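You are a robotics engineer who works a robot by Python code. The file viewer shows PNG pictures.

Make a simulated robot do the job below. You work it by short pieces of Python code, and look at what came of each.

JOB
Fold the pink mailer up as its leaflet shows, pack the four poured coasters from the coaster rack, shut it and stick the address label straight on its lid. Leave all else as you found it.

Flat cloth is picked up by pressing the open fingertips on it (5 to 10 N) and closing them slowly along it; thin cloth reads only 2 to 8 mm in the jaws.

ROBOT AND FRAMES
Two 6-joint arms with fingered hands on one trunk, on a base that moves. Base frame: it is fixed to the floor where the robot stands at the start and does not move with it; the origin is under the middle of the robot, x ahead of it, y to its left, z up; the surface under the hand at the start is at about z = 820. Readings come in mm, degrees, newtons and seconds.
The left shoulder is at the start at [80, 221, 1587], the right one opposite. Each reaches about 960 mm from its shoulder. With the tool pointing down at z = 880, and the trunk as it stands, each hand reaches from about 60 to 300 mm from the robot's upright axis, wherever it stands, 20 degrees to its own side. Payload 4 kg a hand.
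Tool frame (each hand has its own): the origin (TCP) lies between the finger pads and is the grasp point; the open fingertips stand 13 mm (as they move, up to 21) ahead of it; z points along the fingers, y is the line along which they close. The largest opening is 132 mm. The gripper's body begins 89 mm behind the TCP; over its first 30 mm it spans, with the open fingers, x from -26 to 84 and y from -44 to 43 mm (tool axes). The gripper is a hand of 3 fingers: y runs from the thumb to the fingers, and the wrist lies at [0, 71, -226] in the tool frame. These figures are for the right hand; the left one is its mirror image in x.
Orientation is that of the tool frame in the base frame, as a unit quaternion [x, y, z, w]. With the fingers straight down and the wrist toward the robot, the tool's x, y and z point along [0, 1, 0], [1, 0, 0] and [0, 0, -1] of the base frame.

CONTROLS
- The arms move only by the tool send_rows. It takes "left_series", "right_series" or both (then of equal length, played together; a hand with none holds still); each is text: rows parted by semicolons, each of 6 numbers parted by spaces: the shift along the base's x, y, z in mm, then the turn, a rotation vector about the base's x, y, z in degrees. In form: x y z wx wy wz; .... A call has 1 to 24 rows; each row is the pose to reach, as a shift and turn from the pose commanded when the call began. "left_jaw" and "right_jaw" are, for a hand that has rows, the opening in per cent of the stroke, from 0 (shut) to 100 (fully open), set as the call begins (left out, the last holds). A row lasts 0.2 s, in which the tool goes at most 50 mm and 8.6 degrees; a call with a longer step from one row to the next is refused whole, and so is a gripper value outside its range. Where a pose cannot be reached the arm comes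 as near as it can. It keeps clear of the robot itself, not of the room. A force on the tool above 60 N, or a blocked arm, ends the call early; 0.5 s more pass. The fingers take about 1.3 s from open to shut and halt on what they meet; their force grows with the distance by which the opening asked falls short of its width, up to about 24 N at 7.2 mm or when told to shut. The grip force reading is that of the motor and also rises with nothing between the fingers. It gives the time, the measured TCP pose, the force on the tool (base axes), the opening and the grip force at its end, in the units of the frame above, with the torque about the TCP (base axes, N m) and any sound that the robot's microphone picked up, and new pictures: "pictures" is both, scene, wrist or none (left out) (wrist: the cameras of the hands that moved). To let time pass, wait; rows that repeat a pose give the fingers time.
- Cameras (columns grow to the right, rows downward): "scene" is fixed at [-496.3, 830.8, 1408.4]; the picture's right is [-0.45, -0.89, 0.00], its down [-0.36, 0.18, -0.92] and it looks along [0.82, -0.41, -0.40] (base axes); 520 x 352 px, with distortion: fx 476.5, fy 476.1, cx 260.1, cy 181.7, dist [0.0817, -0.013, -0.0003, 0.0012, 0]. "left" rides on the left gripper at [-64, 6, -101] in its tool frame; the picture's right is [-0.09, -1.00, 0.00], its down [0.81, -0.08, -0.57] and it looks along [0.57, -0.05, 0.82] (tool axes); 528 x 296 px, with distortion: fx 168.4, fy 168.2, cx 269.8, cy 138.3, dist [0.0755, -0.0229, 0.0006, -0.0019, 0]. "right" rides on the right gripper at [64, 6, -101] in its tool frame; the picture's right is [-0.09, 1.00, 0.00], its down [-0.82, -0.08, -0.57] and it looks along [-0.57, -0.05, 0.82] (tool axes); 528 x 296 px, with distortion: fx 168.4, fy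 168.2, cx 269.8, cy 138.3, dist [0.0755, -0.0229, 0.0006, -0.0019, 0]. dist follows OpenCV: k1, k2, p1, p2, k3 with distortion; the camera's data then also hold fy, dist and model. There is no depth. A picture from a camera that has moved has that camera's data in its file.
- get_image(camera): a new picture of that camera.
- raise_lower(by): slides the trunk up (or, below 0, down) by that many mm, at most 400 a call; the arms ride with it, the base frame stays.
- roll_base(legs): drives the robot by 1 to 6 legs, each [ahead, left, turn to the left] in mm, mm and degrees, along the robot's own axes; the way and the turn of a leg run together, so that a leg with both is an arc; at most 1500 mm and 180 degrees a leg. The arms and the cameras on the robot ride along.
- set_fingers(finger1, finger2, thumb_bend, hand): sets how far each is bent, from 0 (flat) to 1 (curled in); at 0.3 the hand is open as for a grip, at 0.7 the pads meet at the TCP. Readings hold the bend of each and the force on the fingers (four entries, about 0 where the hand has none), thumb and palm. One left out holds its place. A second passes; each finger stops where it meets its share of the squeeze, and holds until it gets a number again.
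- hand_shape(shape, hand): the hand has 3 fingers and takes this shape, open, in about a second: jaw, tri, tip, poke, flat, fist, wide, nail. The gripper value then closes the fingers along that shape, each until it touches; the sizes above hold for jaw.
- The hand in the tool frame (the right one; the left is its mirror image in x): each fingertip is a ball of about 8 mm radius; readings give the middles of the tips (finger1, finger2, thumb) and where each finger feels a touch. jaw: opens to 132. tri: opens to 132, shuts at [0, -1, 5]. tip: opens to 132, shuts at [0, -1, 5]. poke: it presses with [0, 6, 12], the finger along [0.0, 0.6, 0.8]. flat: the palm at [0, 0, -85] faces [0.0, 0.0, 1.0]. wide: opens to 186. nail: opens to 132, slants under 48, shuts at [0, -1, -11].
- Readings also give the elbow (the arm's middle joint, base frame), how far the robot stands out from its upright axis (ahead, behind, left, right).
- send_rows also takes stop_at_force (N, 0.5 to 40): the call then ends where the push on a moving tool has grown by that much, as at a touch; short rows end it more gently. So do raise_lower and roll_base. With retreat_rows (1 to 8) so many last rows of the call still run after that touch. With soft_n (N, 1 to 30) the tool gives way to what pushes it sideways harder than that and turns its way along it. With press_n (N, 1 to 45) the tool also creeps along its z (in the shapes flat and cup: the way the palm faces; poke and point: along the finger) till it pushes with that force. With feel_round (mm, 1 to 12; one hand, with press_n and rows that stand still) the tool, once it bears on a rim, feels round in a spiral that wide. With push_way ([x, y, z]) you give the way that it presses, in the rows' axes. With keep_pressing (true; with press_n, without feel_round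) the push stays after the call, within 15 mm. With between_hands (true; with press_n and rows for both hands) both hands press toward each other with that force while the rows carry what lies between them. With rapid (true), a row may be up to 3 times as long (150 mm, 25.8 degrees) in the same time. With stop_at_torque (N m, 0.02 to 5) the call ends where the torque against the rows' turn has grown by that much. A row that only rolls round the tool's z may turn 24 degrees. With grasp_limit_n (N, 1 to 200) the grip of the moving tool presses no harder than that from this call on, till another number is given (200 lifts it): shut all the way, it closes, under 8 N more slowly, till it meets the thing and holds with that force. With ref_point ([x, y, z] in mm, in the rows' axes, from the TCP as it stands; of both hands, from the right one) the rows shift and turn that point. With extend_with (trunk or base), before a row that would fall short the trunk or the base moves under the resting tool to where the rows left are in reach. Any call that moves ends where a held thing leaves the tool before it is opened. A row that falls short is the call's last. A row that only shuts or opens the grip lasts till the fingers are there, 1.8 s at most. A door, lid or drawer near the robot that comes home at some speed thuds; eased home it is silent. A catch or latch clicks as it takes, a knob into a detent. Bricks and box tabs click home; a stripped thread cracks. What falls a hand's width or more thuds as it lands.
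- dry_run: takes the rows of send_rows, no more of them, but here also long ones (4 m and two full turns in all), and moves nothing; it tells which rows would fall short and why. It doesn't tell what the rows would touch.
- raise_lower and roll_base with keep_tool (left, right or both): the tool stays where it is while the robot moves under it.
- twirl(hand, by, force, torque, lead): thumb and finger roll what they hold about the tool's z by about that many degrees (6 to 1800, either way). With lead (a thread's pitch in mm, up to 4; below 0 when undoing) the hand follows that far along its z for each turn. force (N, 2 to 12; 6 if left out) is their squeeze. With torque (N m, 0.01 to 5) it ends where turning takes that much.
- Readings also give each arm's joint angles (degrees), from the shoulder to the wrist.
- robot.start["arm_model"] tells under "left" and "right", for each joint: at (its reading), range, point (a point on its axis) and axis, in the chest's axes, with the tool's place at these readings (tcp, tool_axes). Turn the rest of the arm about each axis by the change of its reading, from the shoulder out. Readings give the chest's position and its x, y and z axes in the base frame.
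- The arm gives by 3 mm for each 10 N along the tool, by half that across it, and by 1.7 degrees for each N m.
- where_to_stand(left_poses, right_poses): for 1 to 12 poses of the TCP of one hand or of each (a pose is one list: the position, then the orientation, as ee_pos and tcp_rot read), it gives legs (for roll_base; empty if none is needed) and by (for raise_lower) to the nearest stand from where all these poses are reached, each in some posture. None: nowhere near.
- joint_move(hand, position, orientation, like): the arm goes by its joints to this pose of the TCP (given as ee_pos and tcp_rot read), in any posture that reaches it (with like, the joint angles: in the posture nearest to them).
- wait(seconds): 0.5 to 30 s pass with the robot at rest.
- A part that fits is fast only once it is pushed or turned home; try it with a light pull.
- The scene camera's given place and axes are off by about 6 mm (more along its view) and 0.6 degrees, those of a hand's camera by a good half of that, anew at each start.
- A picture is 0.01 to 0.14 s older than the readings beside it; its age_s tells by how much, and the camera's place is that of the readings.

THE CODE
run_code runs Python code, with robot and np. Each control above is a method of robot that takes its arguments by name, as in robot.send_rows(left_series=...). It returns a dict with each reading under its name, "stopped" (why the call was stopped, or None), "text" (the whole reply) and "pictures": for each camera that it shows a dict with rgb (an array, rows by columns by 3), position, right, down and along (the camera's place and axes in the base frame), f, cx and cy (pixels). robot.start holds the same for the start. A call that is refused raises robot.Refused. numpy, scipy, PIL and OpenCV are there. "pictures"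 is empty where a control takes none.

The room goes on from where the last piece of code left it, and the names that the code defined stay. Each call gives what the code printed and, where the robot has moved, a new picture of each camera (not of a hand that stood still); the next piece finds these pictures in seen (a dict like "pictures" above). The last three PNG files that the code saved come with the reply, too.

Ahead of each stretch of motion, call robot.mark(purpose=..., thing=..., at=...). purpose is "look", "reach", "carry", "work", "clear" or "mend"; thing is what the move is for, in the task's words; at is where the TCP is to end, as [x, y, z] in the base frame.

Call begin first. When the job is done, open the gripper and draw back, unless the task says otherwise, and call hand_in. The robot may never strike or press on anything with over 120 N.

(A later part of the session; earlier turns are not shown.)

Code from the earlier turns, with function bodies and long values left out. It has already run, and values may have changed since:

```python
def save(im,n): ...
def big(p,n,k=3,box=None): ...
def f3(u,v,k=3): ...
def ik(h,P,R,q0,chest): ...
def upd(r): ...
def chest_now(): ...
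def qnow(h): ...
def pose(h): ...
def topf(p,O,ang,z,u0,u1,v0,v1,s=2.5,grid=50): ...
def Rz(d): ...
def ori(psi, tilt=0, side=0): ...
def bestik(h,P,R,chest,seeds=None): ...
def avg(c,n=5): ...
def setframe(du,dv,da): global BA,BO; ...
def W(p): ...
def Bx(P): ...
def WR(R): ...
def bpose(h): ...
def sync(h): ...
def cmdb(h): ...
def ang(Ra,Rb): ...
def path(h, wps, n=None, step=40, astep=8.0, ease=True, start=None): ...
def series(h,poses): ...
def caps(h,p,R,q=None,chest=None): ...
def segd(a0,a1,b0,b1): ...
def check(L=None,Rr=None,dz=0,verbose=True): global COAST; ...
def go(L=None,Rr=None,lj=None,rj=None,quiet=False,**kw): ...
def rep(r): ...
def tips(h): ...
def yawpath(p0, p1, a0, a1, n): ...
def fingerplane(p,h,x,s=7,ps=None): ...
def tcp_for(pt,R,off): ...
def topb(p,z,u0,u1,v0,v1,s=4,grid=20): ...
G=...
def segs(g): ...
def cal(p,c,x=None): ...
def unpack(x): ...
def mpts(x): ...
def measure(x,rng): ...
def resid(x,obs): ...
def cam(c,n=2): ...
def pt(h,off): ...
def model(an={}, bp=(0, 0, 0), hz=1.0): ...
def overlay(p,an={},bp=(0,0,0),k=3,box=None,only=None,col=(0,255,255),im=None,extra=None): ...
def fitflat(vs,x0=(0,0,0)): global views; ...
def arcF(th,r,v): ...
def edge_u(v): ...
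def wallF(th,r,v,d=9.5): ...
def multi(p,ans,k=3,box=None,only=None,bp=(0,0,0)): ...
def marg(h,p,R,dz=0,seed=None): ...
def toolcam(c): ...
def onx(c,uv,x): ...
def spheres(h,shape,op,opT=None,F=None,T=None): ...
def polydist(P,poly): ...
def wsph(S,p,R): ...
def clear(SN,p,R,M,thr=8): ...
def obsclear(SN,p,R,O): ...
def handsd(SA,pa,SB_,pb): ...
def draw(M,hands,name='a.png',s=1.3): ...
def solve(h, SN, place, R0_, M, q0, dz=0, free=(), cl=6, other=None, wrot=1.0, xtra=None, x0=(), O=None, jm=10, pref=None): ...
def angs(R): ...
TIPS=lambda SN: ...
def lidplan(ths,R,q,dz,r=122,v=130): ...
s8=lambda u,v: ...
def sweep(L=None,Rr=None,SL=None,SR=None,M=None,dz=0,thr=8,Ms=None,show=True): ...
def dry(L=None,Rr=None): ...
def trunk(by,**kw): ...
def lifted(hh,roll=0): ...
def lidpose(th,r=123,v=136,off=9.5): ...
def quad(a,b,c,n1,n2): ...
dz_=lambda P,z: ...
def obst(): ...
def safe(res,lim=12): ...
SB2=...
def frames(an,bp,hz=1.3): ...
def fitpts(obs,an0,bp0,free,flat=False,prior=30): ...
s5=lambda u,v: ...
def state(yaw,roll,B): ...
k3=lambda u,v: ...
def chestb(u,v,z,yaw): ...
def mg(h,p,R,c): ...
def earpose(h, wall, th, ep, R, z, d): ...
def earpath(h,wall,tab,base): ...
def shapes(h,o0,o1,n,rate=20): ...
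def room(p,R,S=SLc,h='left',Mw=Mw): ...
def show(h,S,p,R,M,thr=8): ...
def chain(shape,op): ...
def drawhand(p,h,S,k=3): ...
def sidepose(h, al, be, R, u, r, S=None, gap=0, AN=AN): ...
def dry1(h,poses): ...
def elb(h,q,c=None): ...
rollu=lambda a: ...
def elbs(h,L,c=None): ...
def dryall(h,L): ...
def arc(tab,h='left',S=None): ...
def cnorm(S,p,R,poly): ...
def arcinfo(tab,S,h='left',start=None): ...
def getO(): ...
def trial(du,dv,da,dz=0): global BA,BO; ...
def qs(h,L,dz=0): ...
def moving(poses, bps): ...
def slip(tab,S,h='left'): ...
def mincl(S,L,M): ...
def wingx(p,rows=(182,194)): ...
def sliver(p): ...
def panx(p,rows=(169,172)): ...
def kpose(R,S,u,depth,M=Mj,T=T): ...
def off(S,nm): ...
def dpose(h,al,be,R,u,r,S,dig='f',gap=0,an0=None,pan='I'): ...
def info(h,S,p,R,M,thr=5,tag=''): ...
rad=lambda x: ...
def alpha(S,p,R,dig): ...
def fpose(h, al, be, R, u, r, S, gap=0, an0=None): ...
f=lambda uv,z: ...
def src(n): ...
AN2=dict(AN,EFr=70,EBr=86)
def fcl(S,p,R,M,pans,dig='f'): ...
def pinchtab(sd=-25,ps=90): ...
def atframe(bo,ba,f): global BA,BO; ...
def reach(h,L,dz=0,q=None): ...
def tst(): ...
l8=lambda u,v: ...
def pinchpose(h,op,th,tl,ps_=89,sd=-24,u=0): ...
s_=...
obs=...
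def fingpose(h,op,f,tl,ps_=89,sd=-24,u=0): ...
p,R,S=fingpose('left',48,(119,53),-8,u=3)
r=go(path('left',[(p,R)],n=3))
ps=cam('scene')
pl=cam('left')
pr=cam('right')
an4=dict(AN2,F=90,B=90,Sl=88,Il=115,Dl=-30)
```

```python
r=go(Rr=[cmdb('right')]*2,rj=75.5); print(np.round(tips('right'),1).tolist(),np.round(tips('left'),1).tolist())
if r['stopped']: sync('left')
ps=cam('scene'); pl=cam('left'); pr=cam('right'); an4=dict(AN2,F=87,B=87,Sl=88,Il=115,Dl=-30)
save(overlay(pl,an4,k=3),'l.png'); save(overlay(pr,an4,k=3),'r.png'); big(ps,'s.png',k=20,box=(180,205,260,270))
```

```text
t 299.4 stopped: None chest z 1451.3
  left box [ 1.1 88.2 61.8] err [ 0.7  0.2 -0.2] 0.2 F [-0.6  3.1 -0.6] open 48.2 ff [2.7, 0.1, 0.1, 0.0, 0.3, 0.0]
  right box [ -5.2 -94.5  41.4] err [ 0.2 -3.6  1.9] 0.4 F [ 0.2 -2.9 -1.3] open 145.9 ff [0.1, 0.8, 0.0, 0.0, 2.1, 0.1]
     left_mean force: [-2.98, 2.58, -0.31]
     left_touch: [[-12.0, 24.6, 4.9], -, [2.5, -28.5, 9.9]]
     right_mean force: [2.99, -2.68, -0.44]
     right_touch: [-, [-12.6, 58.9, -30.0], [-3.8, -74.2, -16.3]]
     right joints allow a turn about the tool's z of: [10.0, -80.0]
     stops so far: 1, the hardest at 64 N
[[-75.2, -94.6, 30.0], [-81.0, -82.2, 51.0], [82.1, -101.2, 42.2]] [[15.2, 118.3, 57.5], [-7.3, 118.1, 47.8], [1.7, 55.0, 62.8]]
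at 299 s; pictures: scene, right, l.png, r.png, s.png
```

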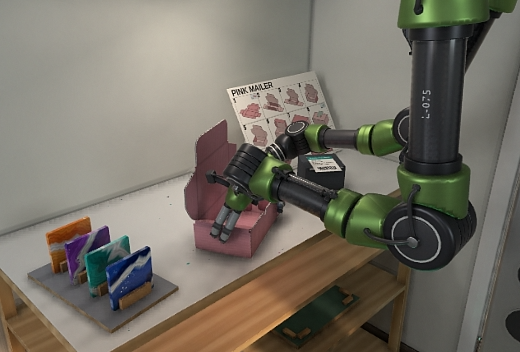

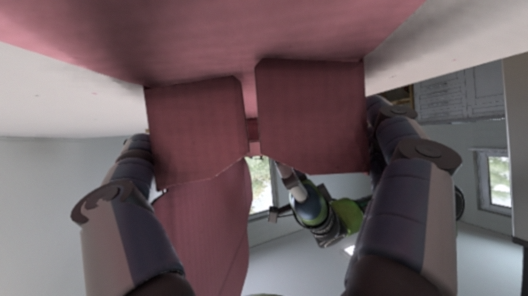

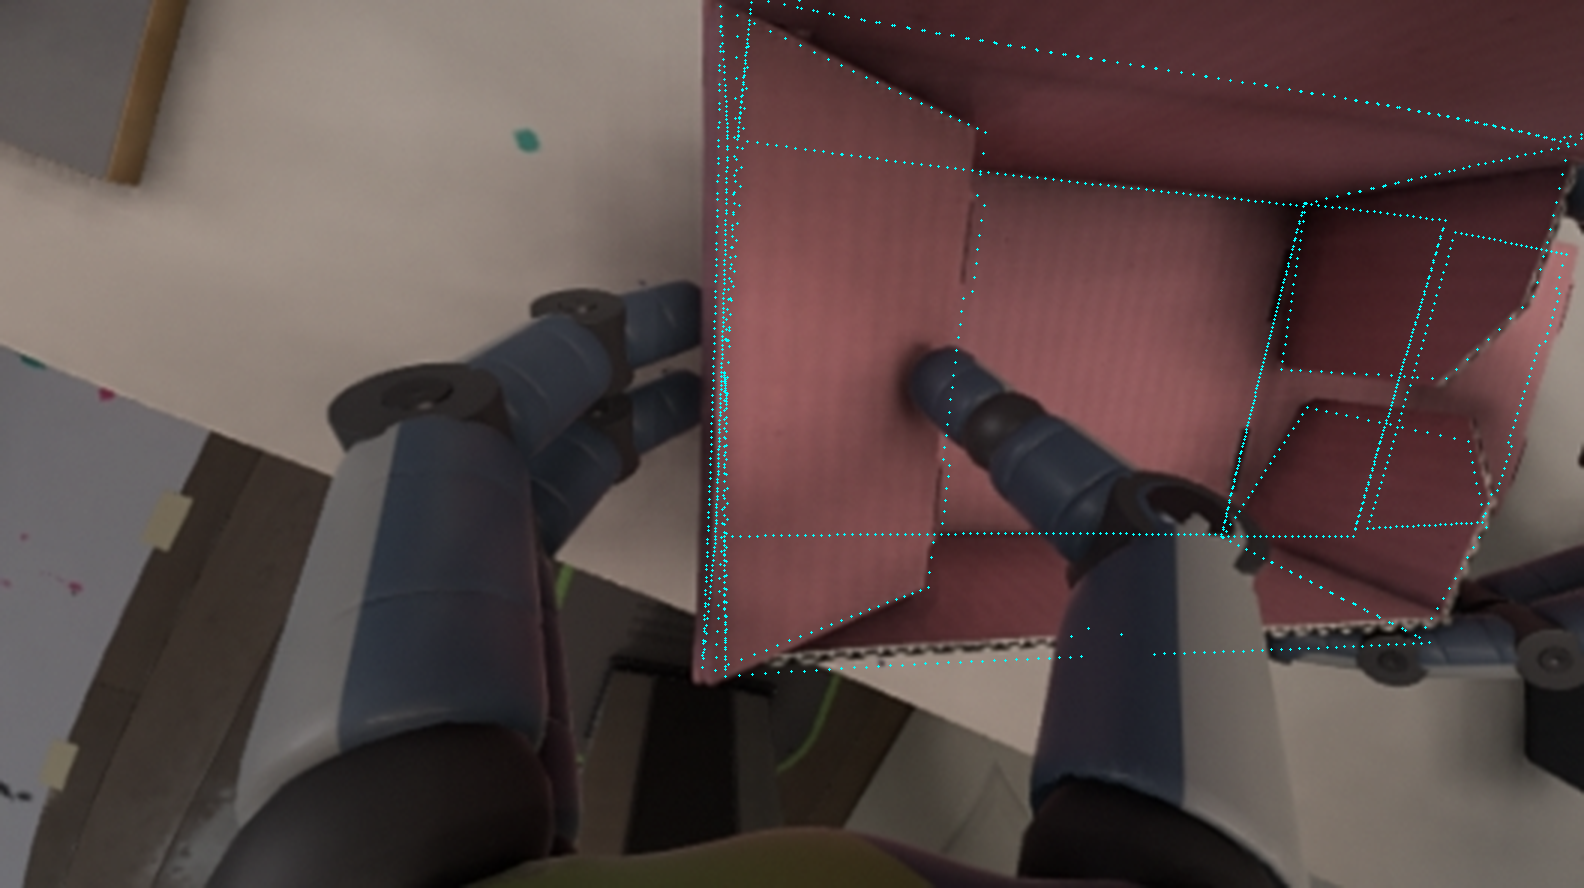

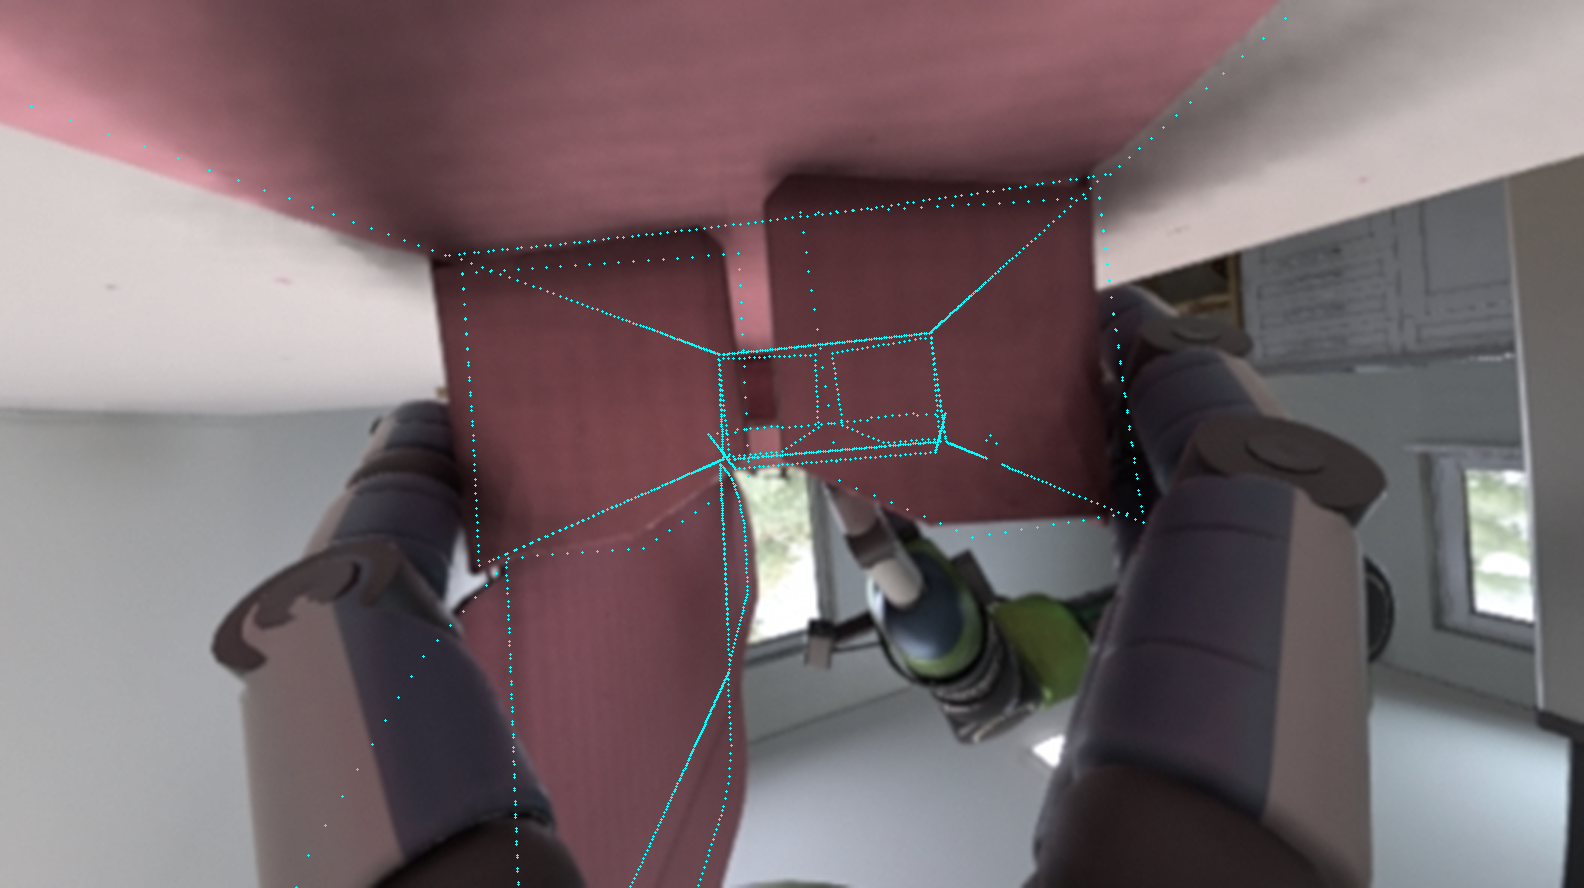

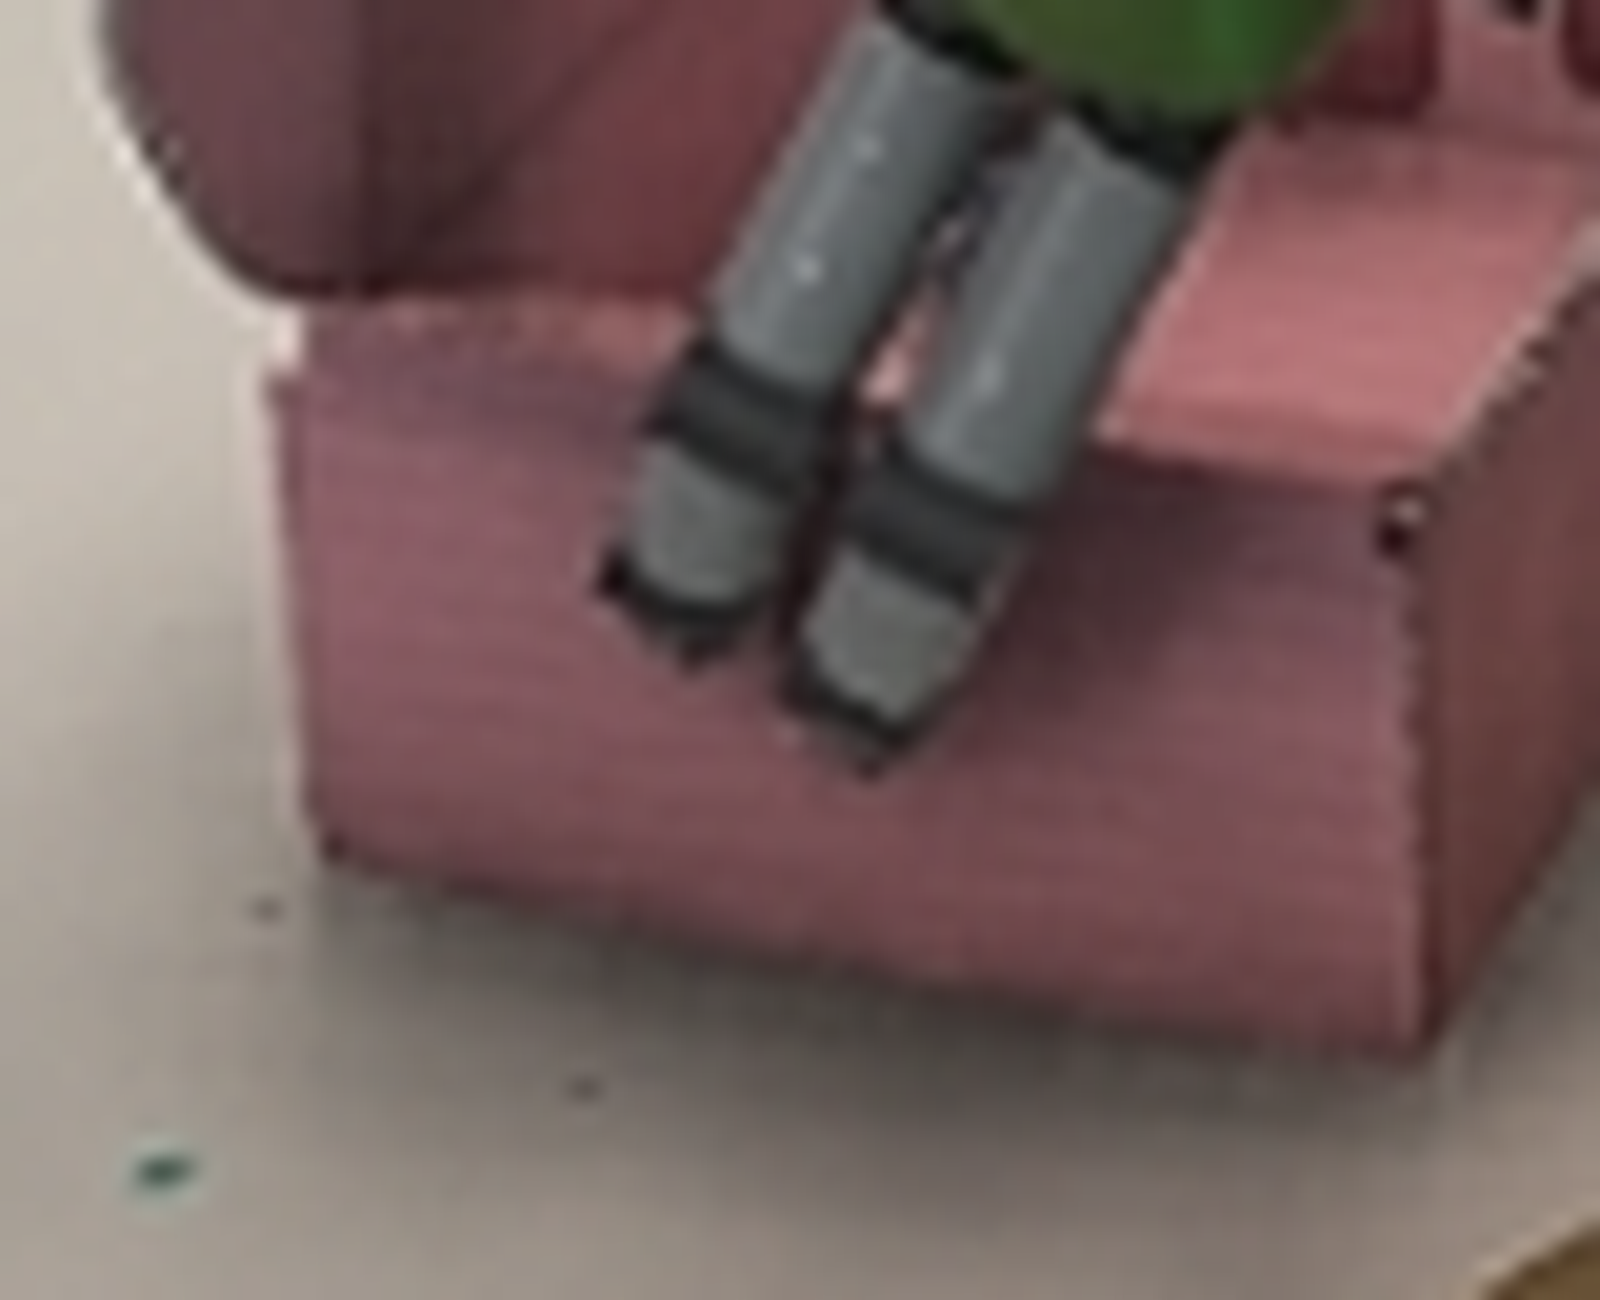

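```python
big(pl,'l.png',k=7,box=(200,0,400,240))
obs=[(pl,k3(708,684),'Il',-63.7,G['s2']),(pl,k3(925,590),'Il',-61,G['so']),(pl,k3(978,130),'Il',61,G['so']),
     (ps,f3(1425,1060,20)+[180,205],'base',-67.5,108.2),(ps,f3(320,862,20)+[180,205],'base',67.5,108.2),(ps,f3(268,378,20)+[180,205],'Sl',67.5,G['s1']),(ps,f3(1400,548,20)+[180,205],'Sl',-67.5,G['s1']),
     (pr,k3(432,257),'base',67.5,-106),(pr,k3(1092,175),'base',-67.5,-106),(pr,k3(472,573),'B',133.7,-106),(pr,k3(1112,515),'F',-133,-106),(pl,k3(752,663),'F',-134.8,105),(pl,k3(1440,618),'F',-134.8,-105),(pl,k3(1570,168),'B',133.7,-105)]
an3,bp3=fitpts(obs,dict(an4,Dl=-30,F=91,B=91),(0,0,0),['Sl','Il','Dl','F','B'],flat=True)
save(overlay(pl,an3,bp=bp3,k=3),'l2.png')
```

```text
bp [ 1.3 -3.   1.2] {'F': 90.7, 'B': 92.9, 'EFl': 88, 'EBl': 88, 'EFr': 70, 'EBr': 86, 'L': 0.6, 'Sl': 85.6, 'Il': 116.5, 'Dl': -52.9} err [2.2 0.7 1.3 1.1 1.1 1.  1.7 0.8 1.4 4.7 3.  2.2 3.1 3.7]
at 299 s; pictures: l.png, l2.png
```

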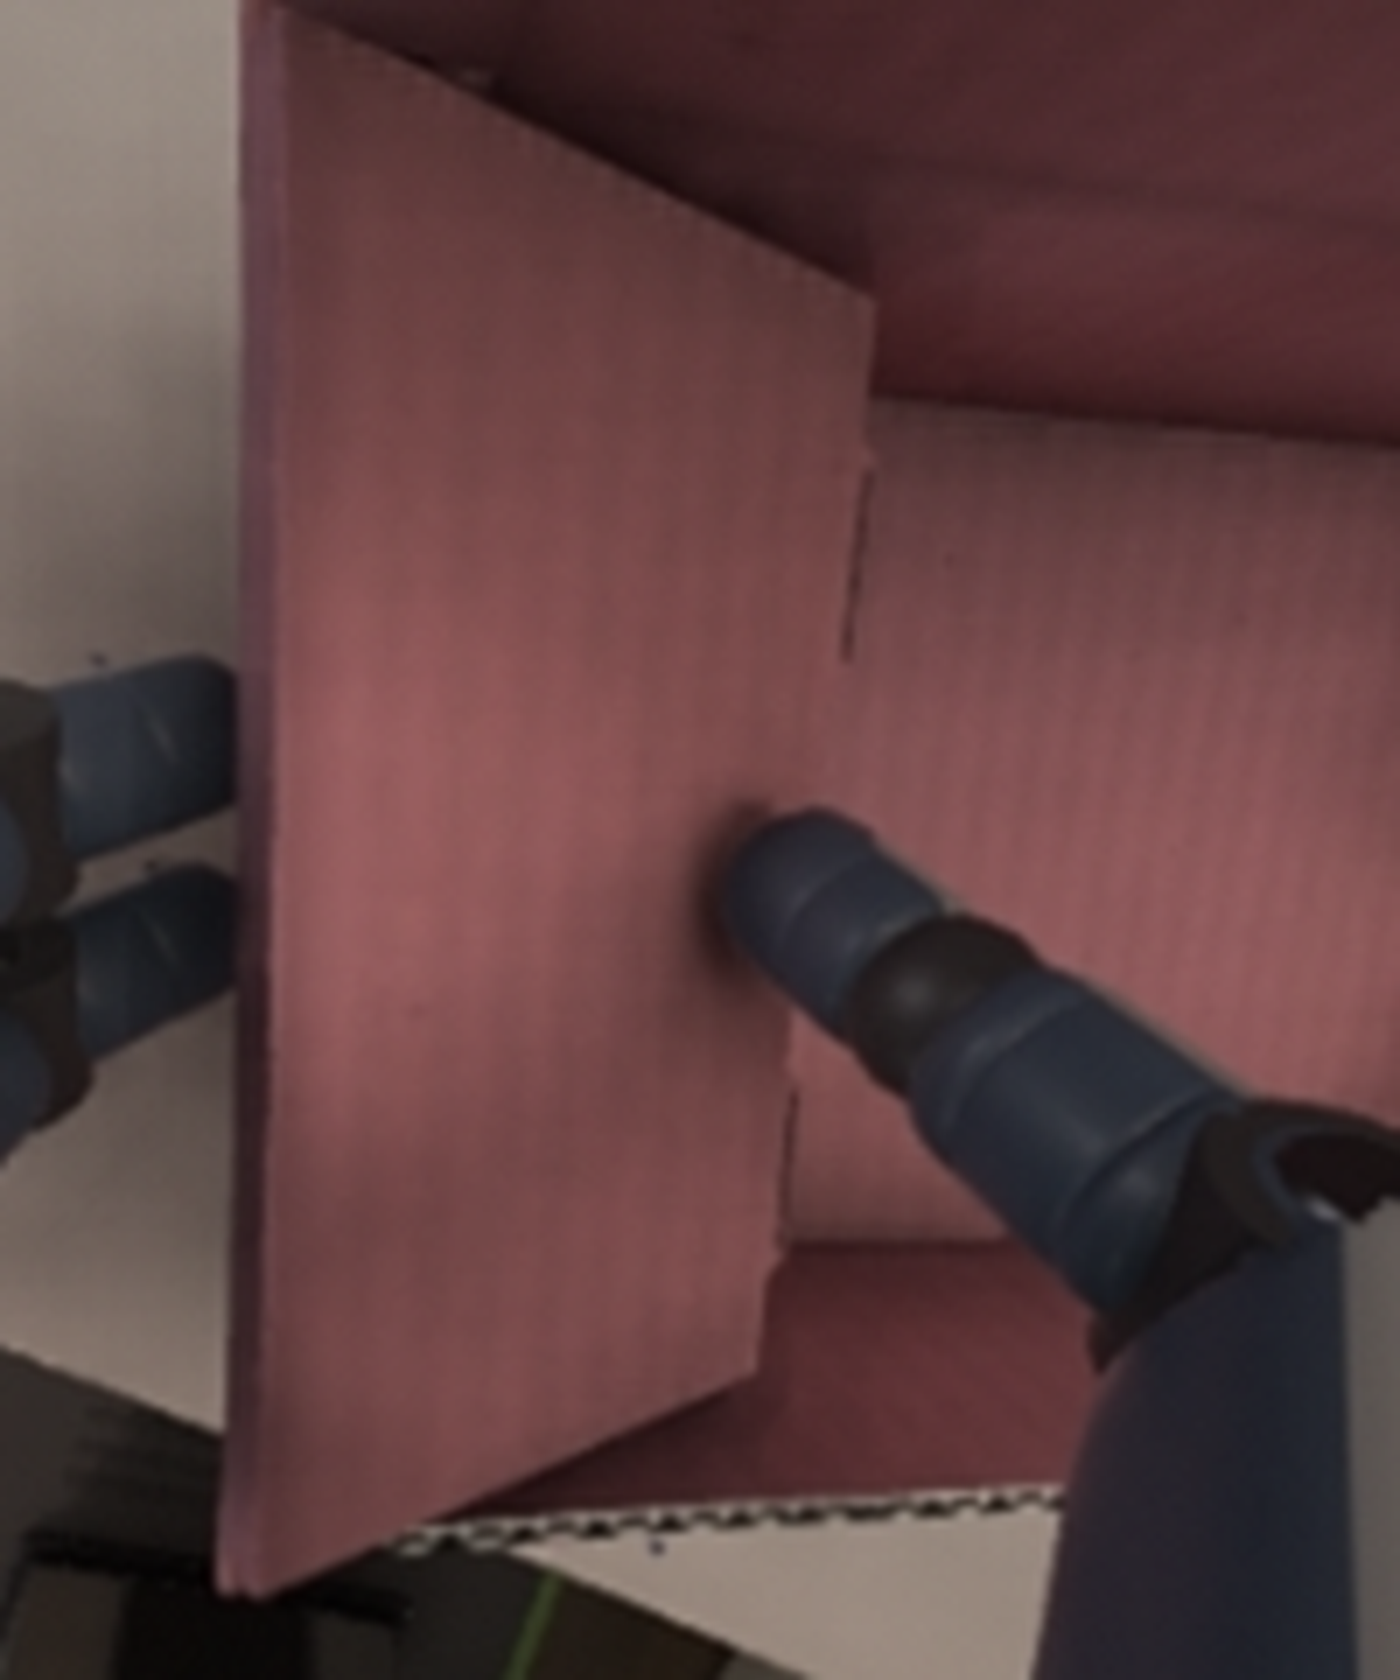

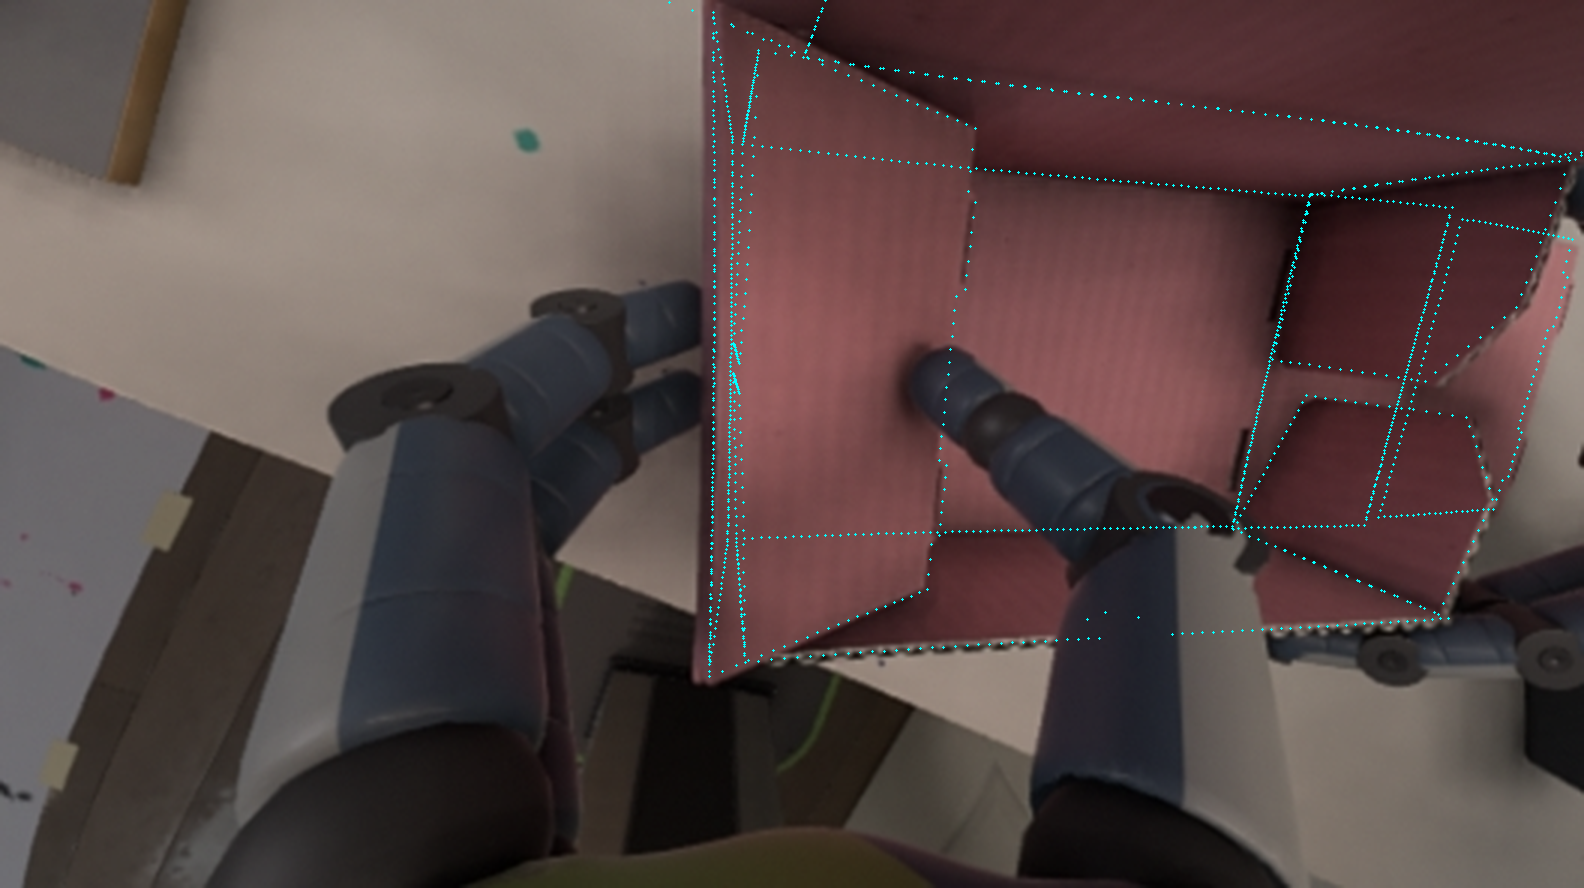

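```python
setframe(1.3,-3,1.0); O=getO()
r=go(Rr=[cmdb('right')]*2,rj=80); print(np.round(tips('right'),1).tolist(),np.round(tips('left'),1).tolist())
if r['stopped']: sync('left')
ps=cam('scene'); pl=cam('left'); pr=cam('right'); an4=dict(AN2,F=90,B=90,L=0,Sl=86,Il=116,Dl=-48)
save(overlay(pl,an4,k=3),'l.png'); save(overlay(pr,an4,k=3),'r.png'); save(overlay(ps,an4,k=5,box=SB2),'s.png')
```

```text
t 300.7 stopped: None chest z 1451.3
  left box [ 1.6 90.7 62.2] err [ 0.9 -0.3  0.2] 0.3 F [0.4 1.6 0.3] open 48.7 ff [1.3, 0.3, 0.0, 0.1, 0.4, 0.0]
  right box [ -8.9 -90.   40.6] err [-0.7 -2.2  1.1] 0.3 F [ 0.8 -0.7 -1.4] open 149.8 ff [0.1, 0.5, 0.0, 0.1, 1.2, 0.0]
     left_mean force: [-1.66, 1.43, 0.08]
     left_touch: [[-11.8, 24.0, 4.9], -, [3.2, -28.3, 9.6]]
     right_mean force: [1.73, -1.28, -0.59]
     right_touch: [-, [-13.2, 59.4, -31.6], [-4.6, -75.6, -17.9]]
     right joints allow a turn about the tool's z of: [10.0, -80.0]
     stops so far: 1, the hardest at 64 N
[[-81.5, -89.0, 28.7], [-85.3, -76.5, 51.0], [80.4, -98.2, 41.4]] [[16.4, 120.5, 57.8], [-6.2, 120.7, 48.2], [1.5, 57.5, 63.3]]
at 301 s; pictures: scene, right, l.png, r.png, s.png
```

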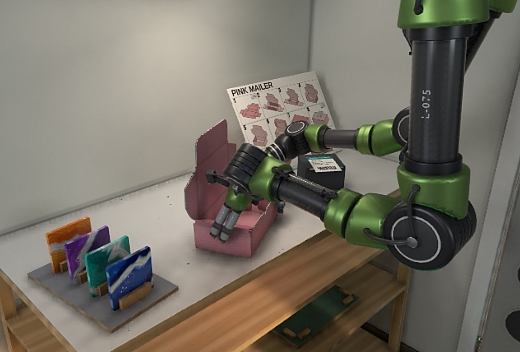

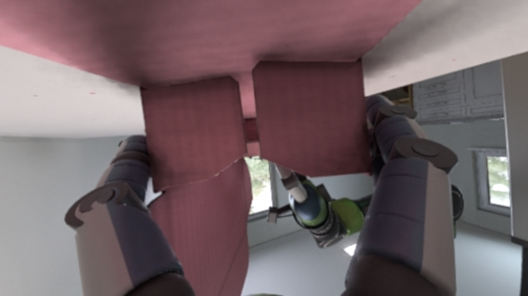

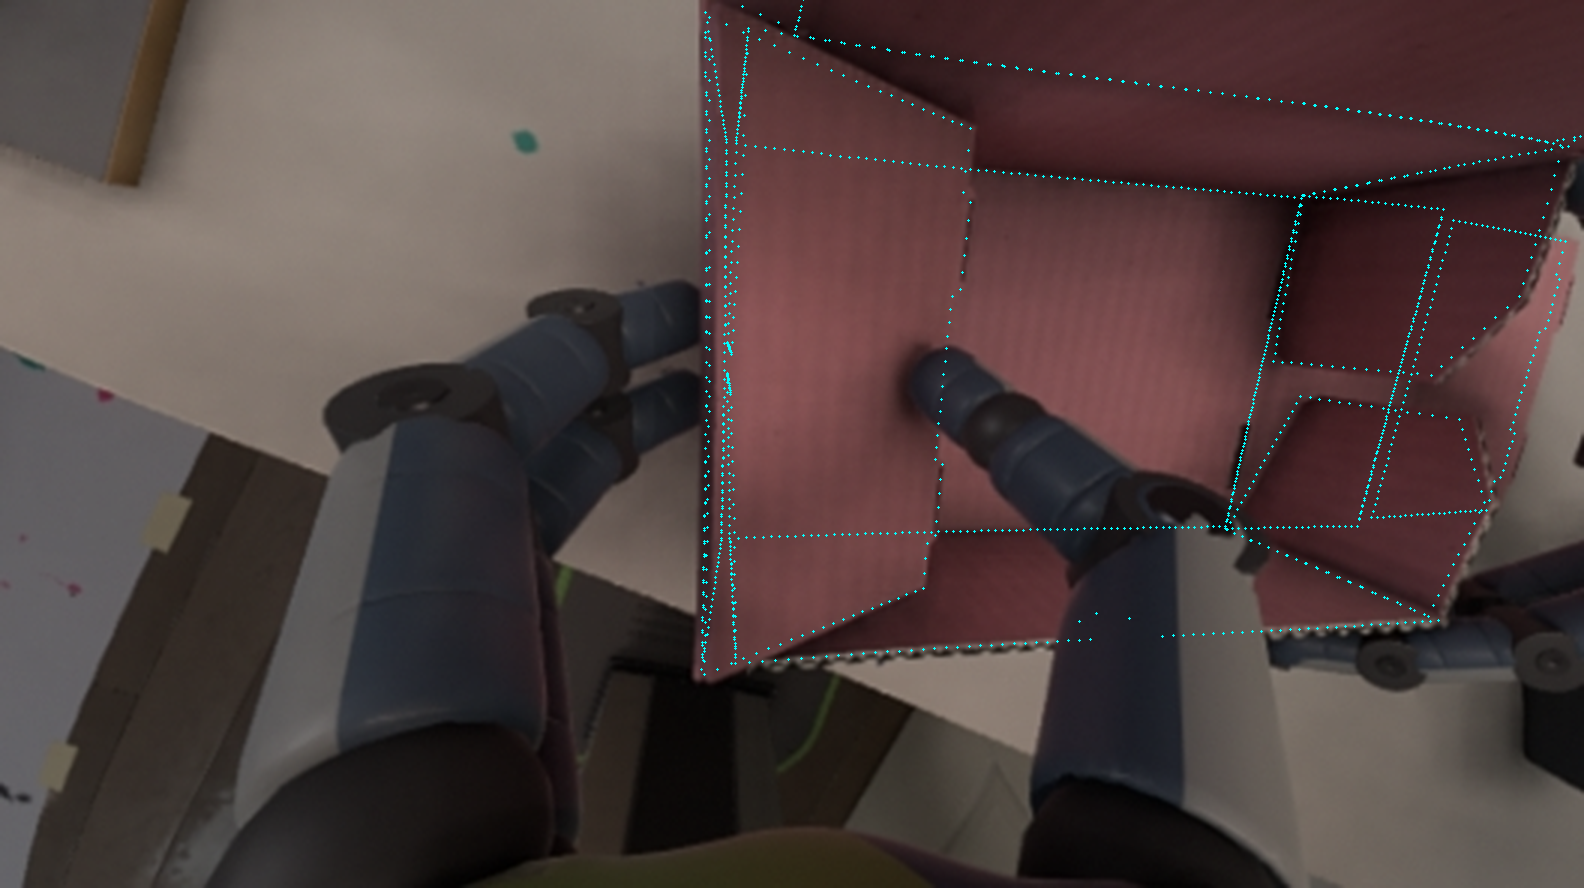

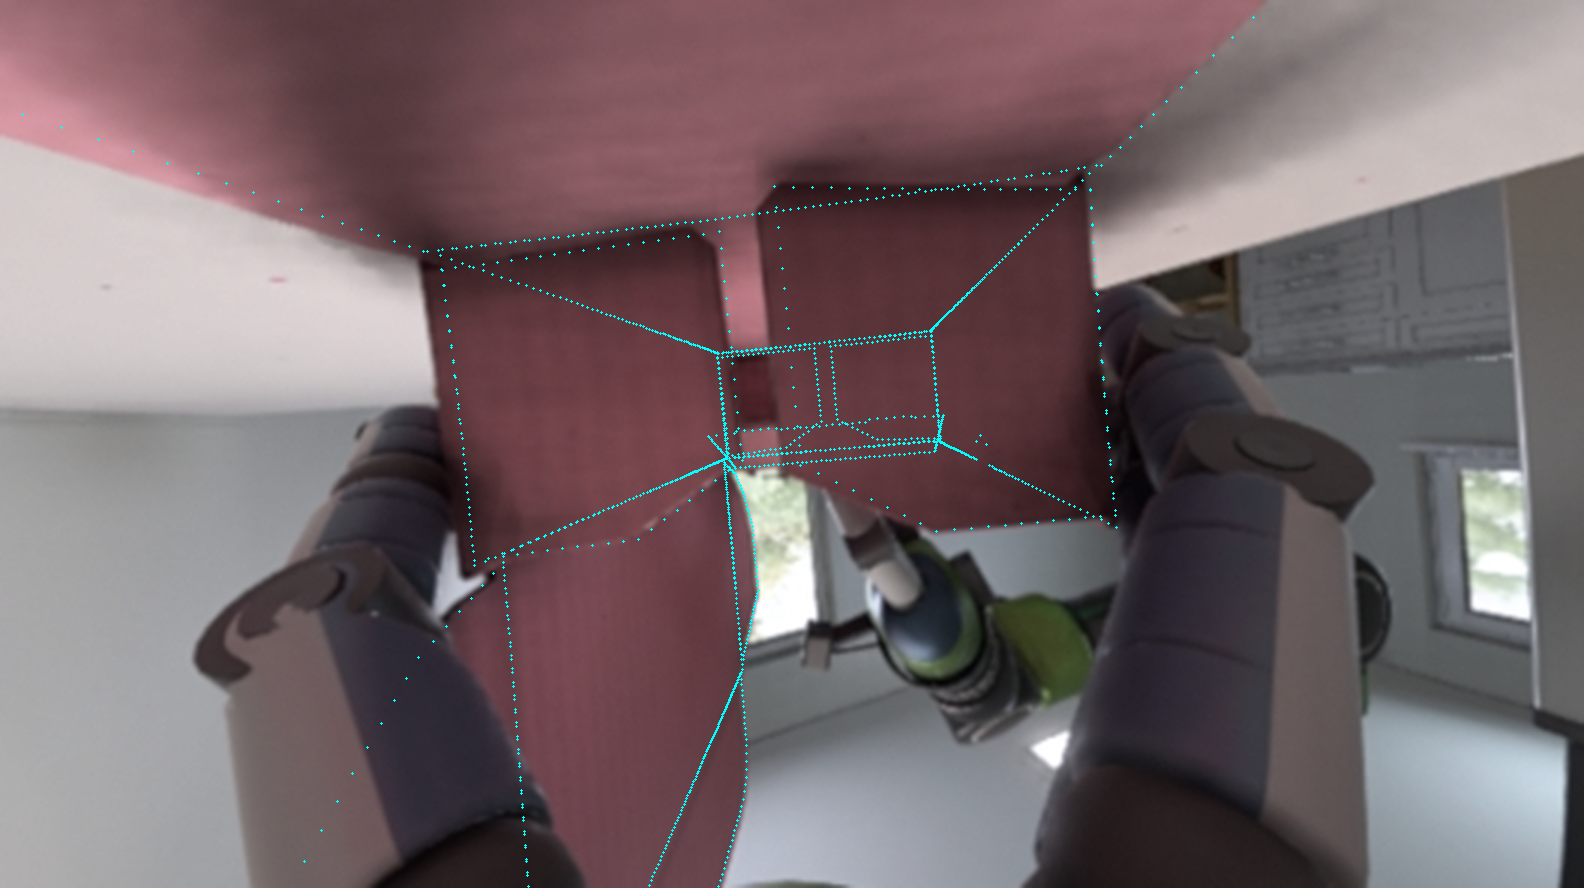

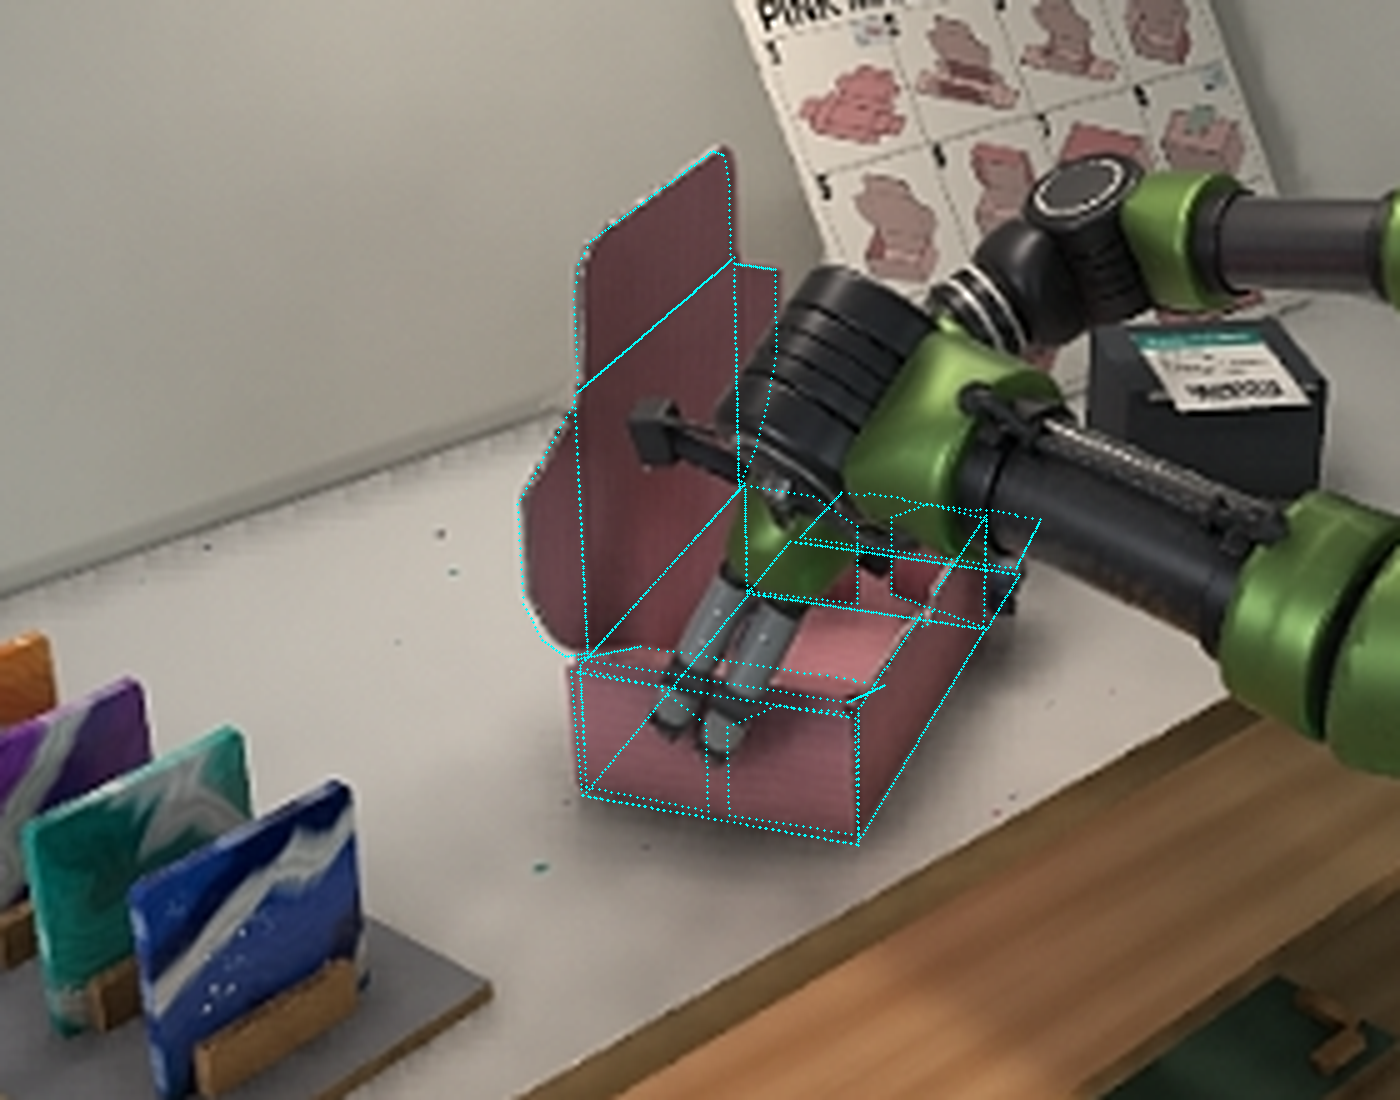

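```python
p,R,S=fingpose('left',48,(113,51.5),-7,u=4,ps_=89); print(np.round(p,1),[np.round(p+R@off(S,k)).tolist() for k in('f1tip','f2tip','thtip')])
pr_,Rr_=cmdb('right')
robot.mark(purpose='work',thing='pink mailer left side wall',at=W(p).tolist())
r=go(path('left',[(p,R)],n=3),path('right',[(pr_+[0,0,-2],Rr_)],n=3)); print(np.round(tips('left'),1).tolist())
ps=cam('scene'); pl=cam('left'); pr=cam('right'); an4=dict(AN2,F=90,B=90,L=0,Sl=90,Il=114,Dl=-45)
save(overlay(pl,an4,k=3),'l.png'); save(overlay(pr,an4,k=3),'r.png'); save(overlay(ps,an4,k=5,box=SB2),'s.png')
```

```text
[ 1.4 81.8 59.9] [[15.0, 113.0, 56.0], [-7.0, 113.0, 47.0], [2.0, 50.0, 60.0]]
t 301.9 stopped: None chest z 1453.1
  left box [ 0.5 83.8 58.6] err [-1.   2.  -1.3] 0.3 F [-0.7  5.6  1.1] open 49.2 ff [3.4, 2.2, 0.0, 0.1, 0.1, 0.0]
  right box [ -6.8 -92.2  39.1] err [ 1.4 -4.5  1.6] 0.5 F [ 0.1 -4.2 -0.6] open 150.0 ff [0.1, 1.1, 0.0, 0.0, 3.6, 0.0]
     left_touch: [[-12.9, 27.7, 6.1], [11.2, 27.6, 6.2], -]
     right_touch: [-, [-13.0, 59.8, -34.4], [-2.8, -74.8, -19.7]]
     left joints allow a turn about the tool's z of: [100.0, -40.0]
     right joints allow a turn about the tool's z of: [10.0, -70.0]
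     stops so far: 1, the hardest at 64 N
[[14.9, 116.9, 53.6], [-7.4, 116.6, 43.7], [0.9, 50.6, 59.1]]
at 302 s; pictures: scene, left, l.png, r.png, s.png
```

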